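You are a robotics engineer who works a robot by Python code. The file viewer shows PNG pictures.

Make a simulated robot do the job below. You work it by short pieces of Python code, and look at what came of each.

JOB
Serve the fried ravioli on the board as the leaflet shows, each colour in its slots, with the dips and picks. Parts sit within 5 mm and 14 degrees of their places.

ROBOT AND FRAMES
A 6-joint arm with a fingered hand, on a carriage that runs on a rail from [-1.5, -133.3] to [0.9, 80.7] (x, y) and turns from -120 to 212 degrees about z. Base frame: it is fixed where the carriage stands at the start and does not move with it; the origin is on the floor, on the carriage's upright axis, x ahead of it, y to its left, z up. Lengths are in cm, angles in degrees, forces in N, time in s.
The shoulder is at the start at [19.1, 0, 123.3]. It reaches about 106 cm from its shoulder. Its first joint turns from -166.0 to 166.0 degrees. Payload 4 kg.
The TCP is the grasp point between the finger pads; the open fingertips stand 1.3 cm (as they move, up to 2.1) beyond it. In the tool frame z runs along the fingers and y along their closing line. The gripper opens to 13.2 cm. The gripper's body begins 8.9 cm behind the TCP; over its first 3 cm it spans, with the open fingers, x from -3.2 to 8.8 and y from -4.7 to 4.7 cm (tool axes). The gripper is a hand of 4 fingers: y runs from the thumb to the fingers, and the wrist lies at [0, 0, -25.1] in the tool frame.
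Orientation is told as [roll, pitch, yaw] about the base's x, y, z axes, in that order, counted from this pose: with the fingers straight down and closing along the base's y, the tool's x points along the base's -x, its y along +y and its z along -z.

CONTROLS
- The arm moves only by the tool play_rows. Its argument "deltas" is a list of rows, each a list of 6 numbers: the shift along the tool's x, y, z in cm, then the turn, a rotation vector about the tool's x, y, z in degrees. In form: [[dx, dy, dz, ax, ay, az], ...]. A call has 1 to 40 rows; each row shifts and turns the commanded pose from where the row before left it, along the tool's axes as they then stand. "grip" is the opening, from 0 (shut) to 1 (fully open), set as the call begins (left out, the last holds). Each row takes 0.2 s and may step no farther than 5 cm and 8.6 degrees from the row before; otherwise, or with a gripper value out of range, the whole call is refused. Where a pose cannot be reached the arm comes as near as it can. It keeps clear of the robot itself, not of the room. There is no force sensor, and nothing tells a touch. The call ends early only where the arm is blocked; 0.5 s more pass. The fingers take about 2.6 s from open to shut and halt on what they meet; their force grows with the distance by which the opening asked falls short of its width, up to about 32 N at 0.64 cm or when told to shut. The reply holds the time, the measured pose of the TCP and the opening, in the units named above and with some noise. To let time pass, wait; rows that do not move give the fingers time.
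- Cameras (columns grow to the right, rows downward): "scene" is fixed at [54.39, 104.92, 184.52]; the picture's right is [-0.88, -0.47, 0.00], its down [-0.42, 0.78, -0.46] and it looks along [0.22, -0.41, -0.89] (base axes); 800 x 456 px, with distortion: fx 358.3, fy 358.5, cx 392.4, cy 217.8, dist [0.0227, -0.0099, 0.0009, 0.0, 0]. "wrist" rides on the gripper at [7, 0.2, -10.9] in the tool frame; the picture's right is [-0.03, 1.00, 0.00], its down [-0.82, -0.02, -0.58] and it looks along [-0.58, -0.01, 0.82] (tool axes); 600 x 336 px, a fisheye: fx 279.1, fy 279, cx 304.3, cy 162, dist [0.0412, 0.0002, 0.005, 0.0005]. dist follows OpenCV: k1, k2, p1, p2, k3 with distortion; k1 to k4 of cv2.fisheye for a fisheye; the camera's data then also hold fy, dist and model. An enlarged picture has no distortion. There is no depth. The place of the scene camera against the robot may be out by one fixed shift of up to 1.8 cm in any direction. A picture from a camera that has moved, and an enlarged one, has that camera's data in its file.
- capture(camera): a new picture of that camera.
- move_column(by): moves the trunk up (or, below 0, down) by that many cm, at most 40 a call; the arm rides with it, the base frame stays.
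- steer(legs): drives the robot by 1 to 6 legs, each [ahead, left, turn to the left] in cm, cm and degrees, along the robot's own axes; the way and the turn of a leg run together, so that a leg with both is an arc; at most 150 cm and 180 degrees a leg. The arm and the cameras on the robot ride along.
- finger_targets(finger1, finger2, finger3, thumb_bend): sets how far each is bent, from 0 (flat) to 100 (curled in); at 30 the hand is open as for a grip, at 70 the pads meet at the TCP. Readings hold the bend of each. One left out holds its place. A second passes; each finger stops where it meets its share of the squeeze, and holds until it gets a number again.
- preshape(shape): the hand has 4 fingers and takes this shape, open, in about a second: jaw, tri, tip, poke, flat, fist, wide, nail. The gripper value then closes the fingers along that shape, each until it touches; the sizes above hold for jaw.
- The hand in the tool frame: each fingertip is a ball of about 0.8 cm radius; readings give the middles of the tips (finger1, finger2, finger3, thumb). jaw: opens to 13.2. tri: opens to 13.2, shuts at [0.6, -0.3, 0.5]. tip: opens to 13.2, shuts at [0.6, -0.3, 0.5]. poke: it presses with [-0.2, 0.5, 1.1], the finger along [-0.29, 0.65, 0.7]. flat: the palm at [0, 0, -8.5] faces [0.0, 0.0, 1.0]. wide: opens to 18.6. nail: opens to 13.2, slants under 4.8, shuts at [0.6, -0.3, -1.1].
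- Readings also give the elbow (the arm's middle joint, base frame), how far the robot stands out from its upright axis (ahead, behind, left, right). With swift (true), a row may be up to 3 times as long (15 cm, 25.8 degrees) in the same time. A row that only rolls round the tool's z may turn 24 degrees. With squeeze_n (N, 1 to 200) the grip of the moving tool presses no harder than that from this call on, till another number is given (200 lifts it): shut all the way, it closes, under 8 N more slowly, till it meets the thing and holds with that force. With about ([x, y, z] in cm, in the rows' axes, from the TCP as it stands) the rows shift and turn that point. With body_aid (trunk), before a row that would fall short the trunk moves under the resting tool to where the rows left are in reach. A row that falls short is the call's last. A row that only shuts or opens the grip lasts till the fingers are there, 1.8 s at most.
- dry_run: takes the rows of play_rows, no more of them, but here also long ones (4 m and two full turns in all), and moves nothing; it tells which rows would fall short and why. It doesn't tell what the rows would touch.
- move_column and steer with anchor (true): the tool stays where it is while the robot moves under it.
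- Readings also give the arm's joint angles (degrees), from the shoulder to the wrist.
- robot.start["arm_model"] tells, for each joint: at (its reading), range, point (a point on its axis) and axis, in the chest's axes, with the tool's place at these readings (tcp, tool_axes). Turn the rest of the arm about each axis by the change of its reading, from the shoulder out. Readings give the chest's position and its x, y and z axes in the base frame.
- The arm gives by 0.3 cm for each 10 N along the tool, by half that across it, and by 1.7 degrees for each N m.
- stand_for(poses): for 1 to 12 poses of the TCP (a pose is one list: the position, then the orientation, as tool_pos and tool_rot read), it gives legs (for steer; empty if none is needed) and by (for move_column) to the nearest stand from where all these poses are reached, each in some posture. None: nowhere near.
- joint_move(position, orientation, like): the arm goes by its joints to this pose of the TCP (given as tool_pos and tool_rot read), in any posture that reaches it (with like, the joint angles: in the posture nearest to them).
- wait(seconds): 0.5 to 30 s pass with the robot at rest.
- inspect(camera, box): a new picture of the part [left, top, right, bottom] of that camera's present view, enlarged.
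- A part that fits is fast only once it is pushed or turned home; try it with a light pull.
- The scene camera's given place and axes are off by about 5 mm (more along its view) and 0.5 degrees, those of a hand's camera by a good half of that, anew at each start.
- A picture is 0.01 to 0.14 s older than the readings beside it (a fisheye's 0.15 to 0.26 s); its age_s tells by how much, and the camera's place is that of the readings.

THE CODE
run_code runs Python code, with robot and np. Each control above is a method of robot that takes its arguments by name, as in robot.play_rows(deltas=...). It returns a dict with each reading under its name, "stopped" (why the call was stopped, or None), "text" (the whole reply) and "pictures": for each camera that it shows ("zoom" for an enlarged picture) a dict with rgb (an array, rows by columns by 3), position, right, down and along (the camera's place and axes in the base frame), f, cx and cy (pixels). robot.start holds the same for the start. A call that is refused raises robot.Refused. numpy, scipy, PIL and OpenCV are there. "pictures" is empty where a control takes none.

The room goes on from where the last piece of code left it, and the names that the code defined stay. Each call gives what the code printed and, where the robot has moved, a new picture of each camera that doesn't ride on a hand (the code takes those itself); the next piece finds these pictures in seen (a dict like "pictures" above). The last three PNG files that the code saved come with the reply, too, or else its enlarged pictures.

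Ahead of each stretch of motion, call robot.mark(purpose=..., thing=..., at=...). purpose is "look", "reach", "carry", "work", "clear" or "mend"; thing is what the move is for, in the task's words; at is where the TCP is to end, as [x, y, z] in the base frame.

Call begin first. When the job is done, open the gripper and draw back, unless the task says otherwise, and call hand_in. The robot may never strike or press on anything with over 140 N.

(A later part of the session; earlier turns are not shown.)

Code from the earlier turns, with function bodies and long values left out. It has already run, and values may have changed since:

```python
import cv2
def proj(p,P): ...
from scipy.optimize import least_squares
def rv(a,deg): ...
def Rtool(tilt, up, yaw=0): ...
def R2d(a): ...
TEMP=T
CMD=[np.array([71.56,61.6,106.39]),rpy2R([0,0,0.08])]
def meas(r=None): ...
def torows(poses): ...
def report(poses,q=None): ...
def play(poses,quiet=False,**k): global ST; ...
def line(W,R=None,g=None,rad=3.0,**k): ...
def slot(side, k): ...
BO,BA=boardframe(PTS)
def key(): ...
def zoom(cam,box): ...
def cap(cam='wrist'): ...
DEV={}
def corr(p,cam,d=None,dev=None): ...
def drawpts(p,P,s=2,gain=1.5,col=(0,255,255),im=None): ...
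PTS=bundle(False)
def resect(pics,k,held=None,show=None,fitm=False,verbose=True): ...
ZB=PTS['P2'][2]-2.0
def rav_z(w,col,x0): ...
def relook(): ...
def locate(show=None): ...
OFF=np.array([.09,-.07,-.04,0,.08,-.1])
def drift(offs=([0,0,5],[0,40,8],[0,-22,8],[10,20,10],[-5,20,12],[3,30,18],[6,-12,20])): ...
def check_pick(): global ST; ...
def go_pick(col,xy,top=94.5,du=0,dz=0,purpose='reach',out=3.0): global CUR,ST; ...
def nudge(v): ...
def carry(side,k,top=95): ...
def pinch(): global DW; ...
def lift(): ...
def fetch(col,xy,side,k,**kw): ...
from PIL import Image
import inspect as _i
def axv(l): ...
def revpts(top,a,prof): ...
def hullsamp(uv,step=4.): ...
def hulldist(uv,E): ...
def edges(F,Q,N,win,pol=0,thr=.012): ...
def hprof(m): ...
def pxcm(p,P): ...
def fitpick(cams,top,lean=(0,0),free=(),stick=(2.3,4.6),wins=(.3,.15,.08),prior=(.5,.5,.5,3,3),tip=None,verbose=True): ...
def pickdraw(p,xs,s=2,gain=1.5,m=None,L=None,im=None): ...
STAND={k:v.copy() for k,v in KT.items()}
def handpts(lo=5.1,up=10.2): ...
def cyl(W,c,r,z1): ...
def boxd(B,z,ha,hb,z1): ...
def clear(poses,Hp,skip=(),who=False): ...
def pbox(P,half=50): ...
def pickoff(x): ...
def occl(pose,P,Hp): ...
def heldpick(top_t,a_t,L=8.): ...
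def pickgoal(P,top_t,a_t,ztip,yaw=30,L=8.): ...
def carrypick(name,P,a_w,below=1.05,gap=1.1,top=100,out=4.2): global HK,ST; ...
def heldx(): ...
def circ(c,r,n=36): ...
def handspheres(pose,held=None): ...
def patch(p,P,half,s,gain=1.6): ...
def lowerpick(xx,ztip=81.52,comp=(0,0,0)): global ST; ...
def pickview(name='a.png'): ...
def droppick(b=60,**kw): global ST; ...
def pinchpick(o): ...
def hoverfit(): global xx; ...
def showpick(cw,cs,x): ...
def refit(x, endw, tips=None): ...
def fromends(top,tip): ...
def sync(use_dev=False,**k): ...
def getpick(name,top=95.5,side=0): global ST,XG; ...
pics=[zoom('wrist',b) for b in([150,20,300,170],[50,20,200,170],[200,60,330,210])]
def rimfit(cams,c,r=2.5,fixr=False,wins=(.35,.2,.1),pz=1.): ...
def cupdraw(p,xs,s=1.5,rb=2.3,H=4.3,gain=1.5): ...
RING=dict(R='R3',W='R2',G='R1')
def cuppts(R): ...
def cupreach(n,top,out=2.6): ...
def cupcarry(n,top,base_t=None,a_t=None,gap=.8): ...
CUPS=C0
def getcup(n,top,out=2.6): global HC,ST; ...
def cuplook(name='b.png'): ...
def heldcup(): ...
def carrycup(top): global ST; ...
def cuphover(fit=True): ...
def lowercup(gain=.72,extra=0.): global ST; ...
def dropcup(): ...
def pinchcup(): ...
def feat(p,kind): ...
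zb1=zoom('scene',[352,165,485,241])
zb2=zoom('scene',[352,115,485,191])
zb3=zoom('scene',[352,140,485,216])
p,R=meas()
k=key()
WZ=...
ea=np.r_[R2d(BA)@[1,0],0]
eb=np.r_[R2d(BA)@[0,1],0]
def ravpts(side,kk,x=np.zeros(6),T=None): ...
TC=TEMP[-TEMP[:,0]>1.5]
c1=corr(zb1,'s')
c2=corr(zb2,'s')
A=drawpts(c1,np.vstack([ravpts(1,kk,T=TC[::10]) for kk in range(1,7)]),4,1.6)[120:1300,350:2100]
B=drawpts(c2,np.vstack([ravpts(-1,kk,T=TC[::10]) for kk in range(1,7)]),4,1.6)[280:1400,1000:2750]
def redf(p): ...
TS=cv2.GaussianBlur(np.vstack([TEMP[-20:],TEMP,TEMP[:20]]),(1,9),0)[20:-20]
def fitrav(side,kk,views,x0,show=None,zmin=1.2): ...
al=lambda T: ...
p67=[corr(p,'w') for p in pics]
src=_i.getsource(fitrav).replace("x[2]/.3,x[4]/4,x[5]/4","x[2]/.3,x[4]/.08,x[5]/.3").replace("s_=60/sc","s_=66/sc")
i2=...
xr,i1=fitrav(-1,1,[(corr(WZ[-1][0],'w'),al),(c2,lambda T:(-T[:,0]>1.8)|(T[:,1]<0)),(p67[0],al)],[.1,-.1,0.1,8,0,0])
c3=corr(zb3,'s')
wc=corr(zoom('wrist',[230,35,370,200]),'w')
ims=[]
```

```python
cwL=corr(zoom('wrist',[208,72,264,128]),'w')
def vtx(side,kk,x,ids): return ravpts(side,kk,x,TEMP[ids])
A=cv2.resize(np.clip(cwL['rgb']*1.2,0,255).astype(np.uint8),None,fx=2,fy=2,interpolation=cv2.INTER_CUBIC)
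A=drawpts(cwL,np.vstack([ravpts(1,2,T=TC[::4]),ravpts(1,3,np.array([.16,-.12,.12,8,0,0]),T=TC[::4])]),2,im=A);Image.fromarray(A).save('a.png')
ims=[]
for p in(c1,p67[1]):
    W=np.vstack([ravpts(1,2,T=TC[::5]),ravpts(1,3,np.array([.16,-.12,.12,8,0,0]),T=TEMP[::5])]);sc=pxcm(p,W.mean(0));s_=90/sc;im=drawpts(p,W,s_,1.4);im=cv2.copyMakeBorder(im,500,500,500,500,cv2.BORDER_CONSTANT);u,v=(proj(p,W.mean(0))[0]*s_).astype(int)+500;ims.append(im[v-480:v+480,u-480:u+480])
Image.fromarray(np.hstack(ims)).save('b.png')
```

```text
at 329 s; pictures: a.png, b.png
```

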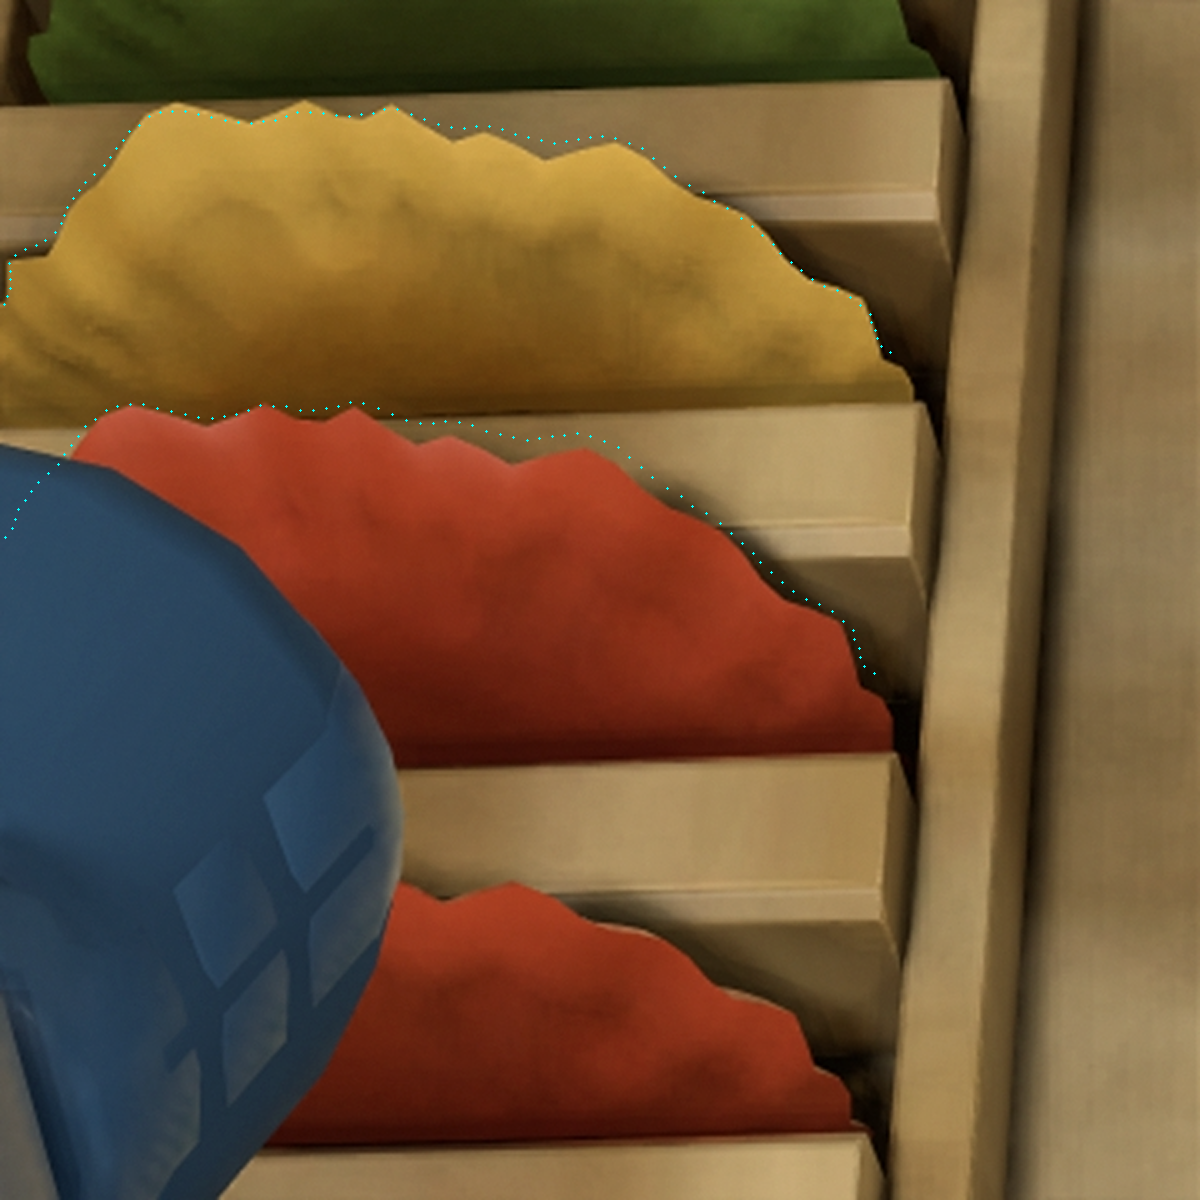

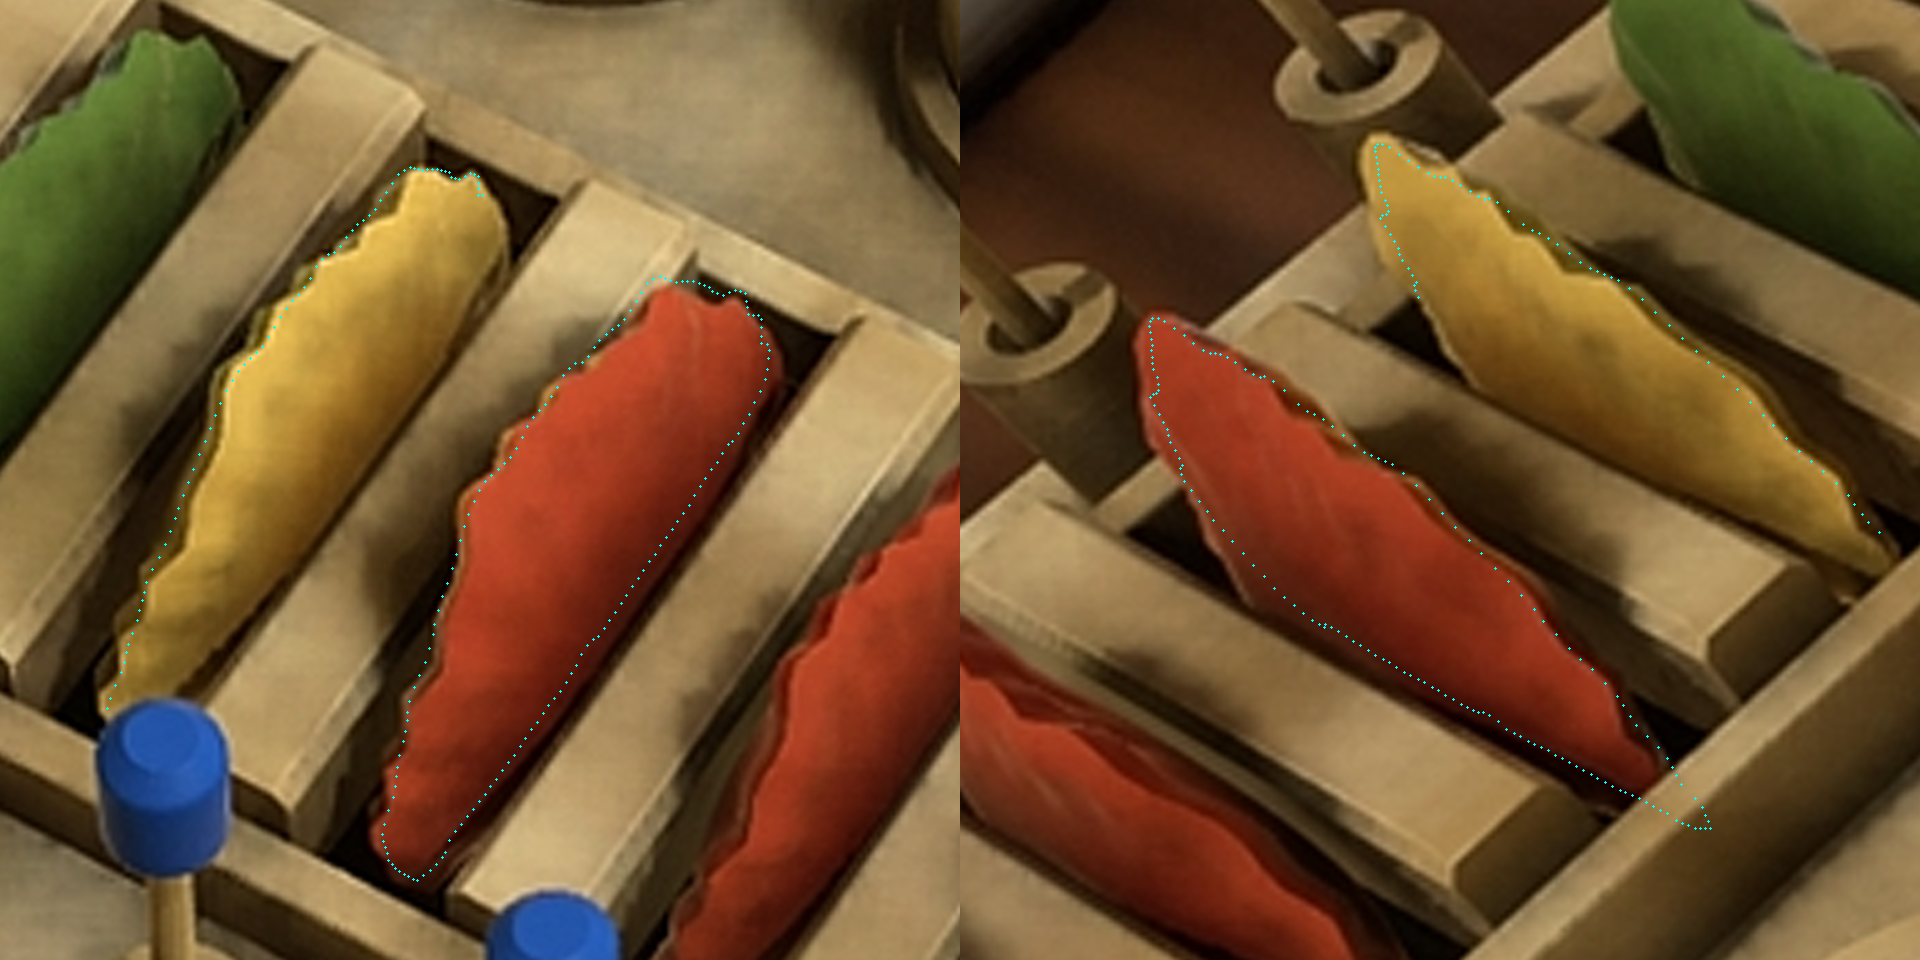

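```python
sync(offs=([5,0,5],[10,10,0],[15,-5,0],[5,20,5],[20,10,-5]))
g0=np.zeros(3);path=line([[60.5,40,106]],R=Rtool(33,1,BA),g=g0,vmax=1.3,wmax=4.5,v0=.3,v1=.3);Q=report(path);m=clear(path,handpts(10.2,10.2));print(m.min())
d=robot.dry_run(deltas=torows(path));print(d['text'][:200]);assert 'every row is in reach' in d['text'] and m.min()>5
robot.mark(purpose='clear',thing='board',at=list(np.round(path[-1][0],1)));play(path,grip=1.0);ST=robot.wait(seconds=1.0);print(ST['opening'],ST['bend'])
z=zoom('scene',[340,115,495,240]);Image.fromarray(np.clip(cv2.resize(z['rgb'],None,fx=2,fy=2,interpolation=cv2.INTER_CUBIC)*1.5,0,255).astype(np.uint8)).save('a.png')
z=zoom('scene',[220,60,370,235]);Image.fromarray(cv2.resize(z['rgb'],None,fx=2,fy=2,interpolation=cv2.INTER_CUBIC)).save('b.png')
Image.fromarray(np.hstack([robot.start['pictures']['scene']['rgb'],cap('scene')['rgb']]).astype(np.uint8)).save('c.png')
```

```text
sync [-0.12  0.25  0.07 -0.38  0.16  0.04] [ 0.11 -0.05 -0.05 -0.18 -0.15 -0.01] -> [-0.12  0.25  0.07 -0.38  0.16  0.04]
10 rows; jmin [-33.  20. 142.  34. -64.  62.] jmax [-30.  40. 147.  60. -21.  94.] max step [1. 3. 2. 8. 8. 9.] err 0.001
16.416496017062343
every row is in reach
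fingertips at the last pose, as now bent (base frame): [[62.2, 35.0, 106.4], [59.2, 35.9, 104.5], [59.6, 44.1, 104.5], [62.6, 44.5, 106.5]]
t 331.0 pos [ 60.51  39.66 105.74] err [ 0.01 -0.34 -0.26] rot err [ 0.   -0.   -0.41] bend [4.0, 5.0, 1.0, 0.0] J [-32.3, 19.8, 0.0, 143.8, 59.4, -21.8, 63.5]
18.2 [4.0, 5.0, 1.0, 0.0]
at 332 s; pictures: scene, a.png, b.png, c.png
```

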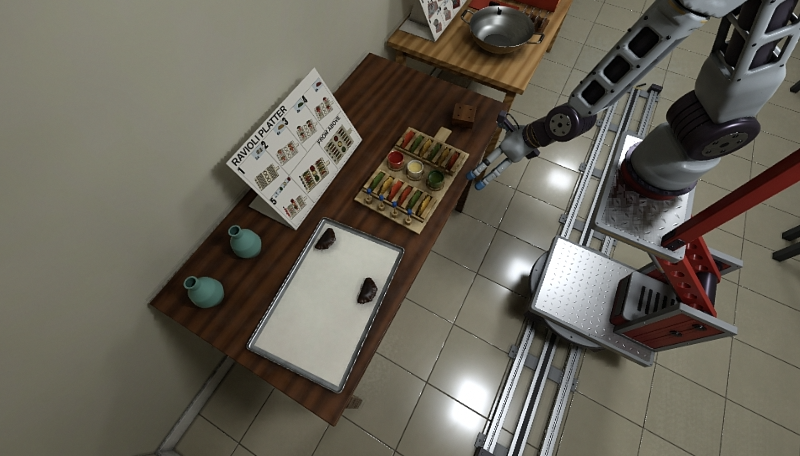

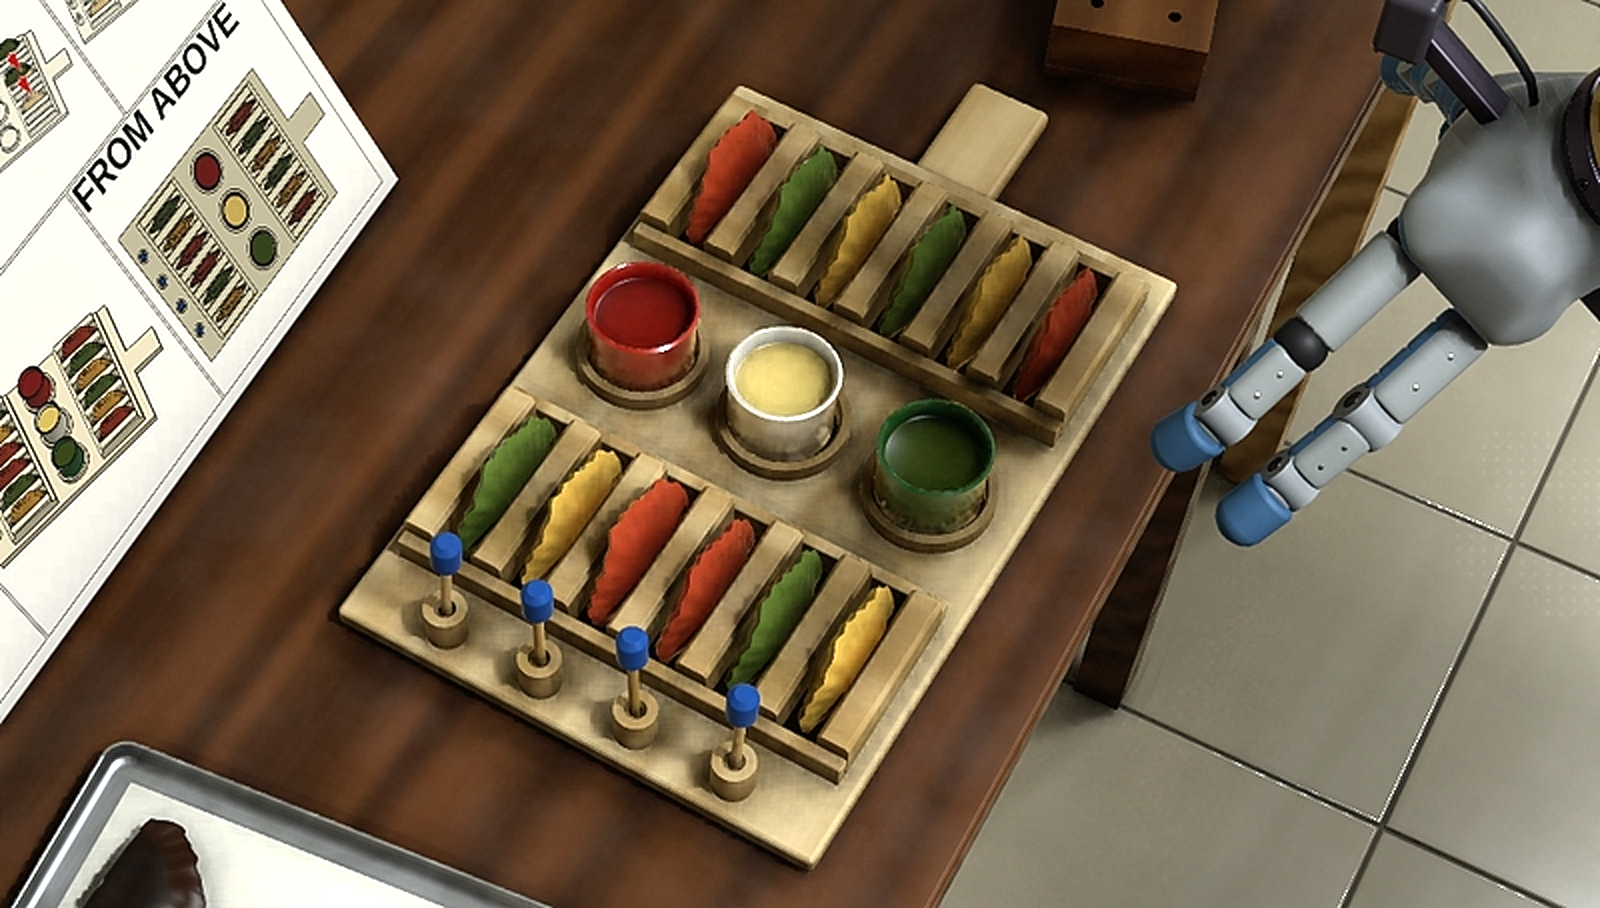

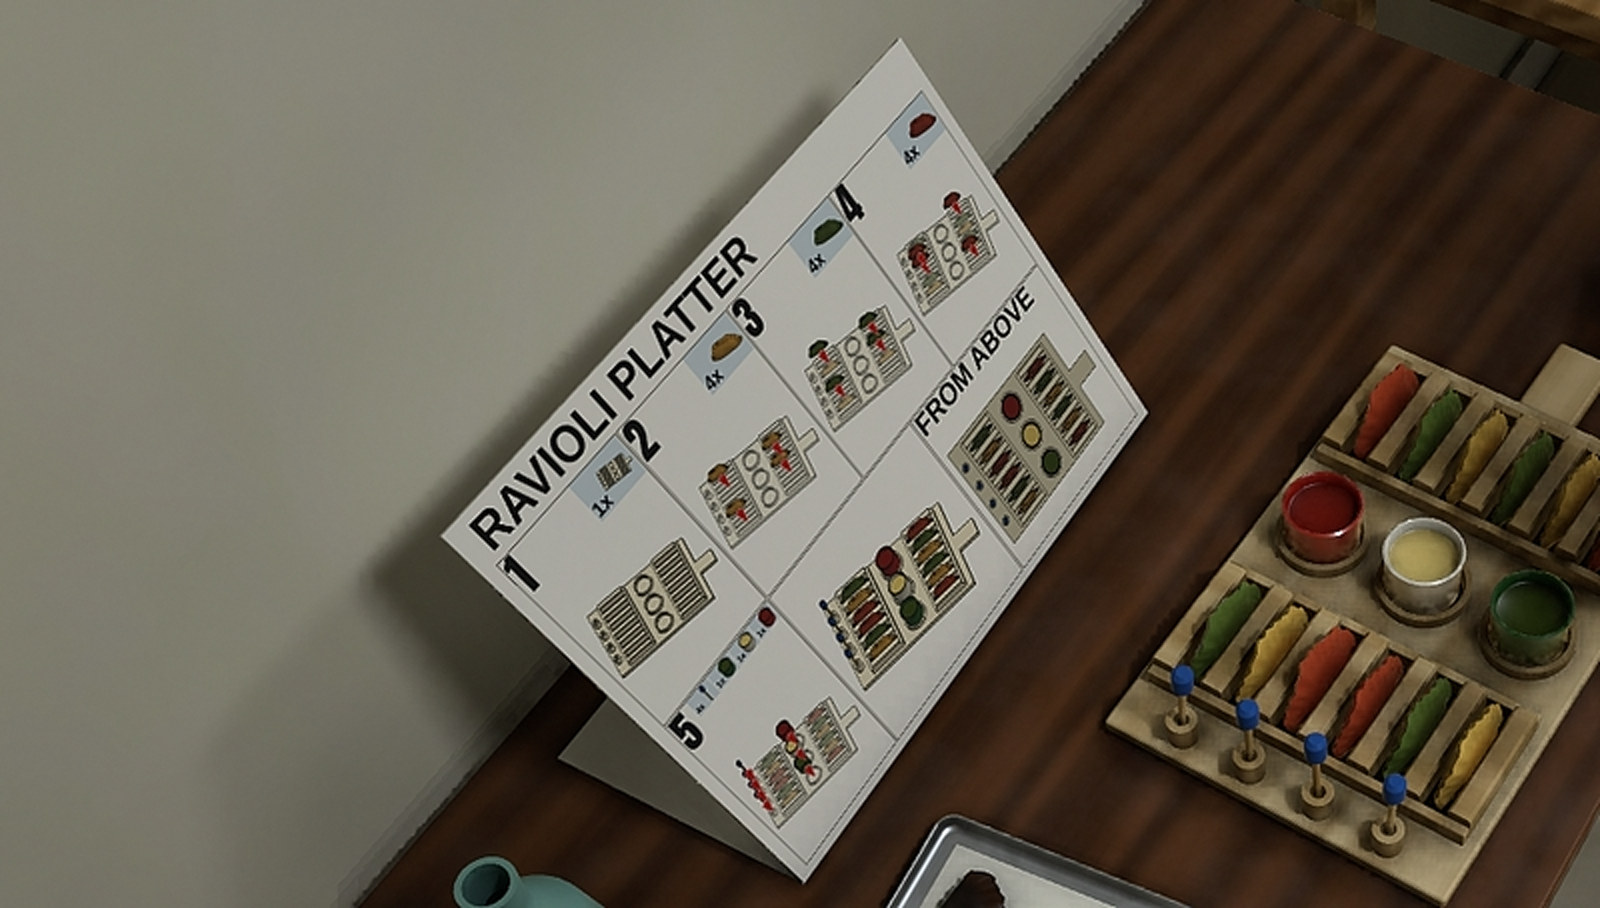

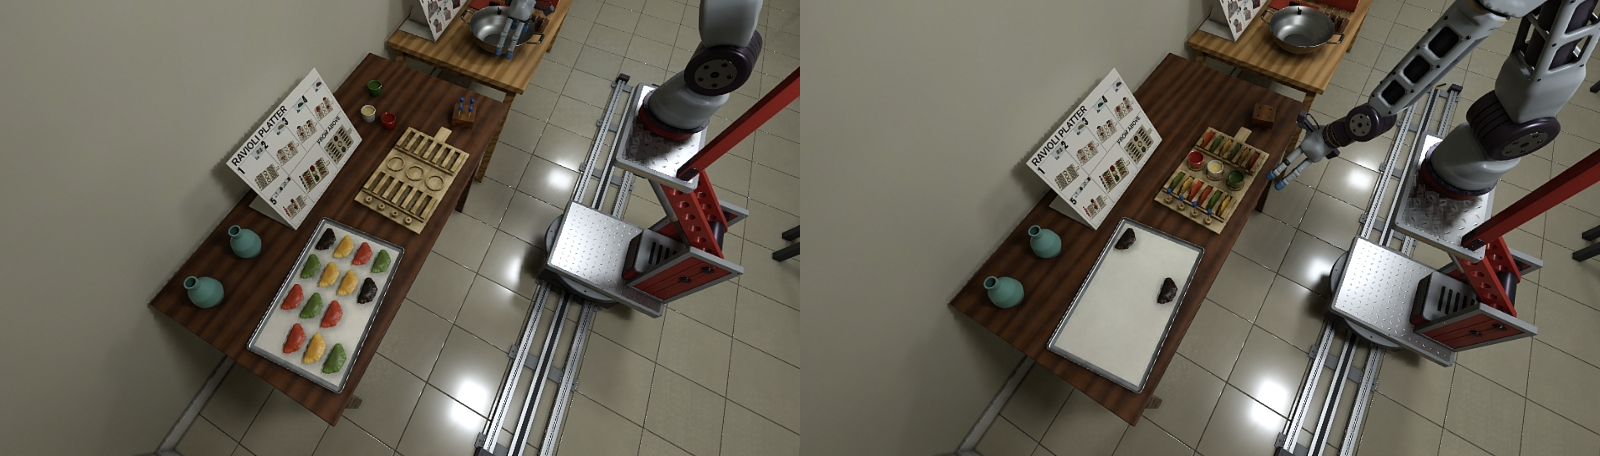

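Request:
hand_in()

```text
Handed in.
```

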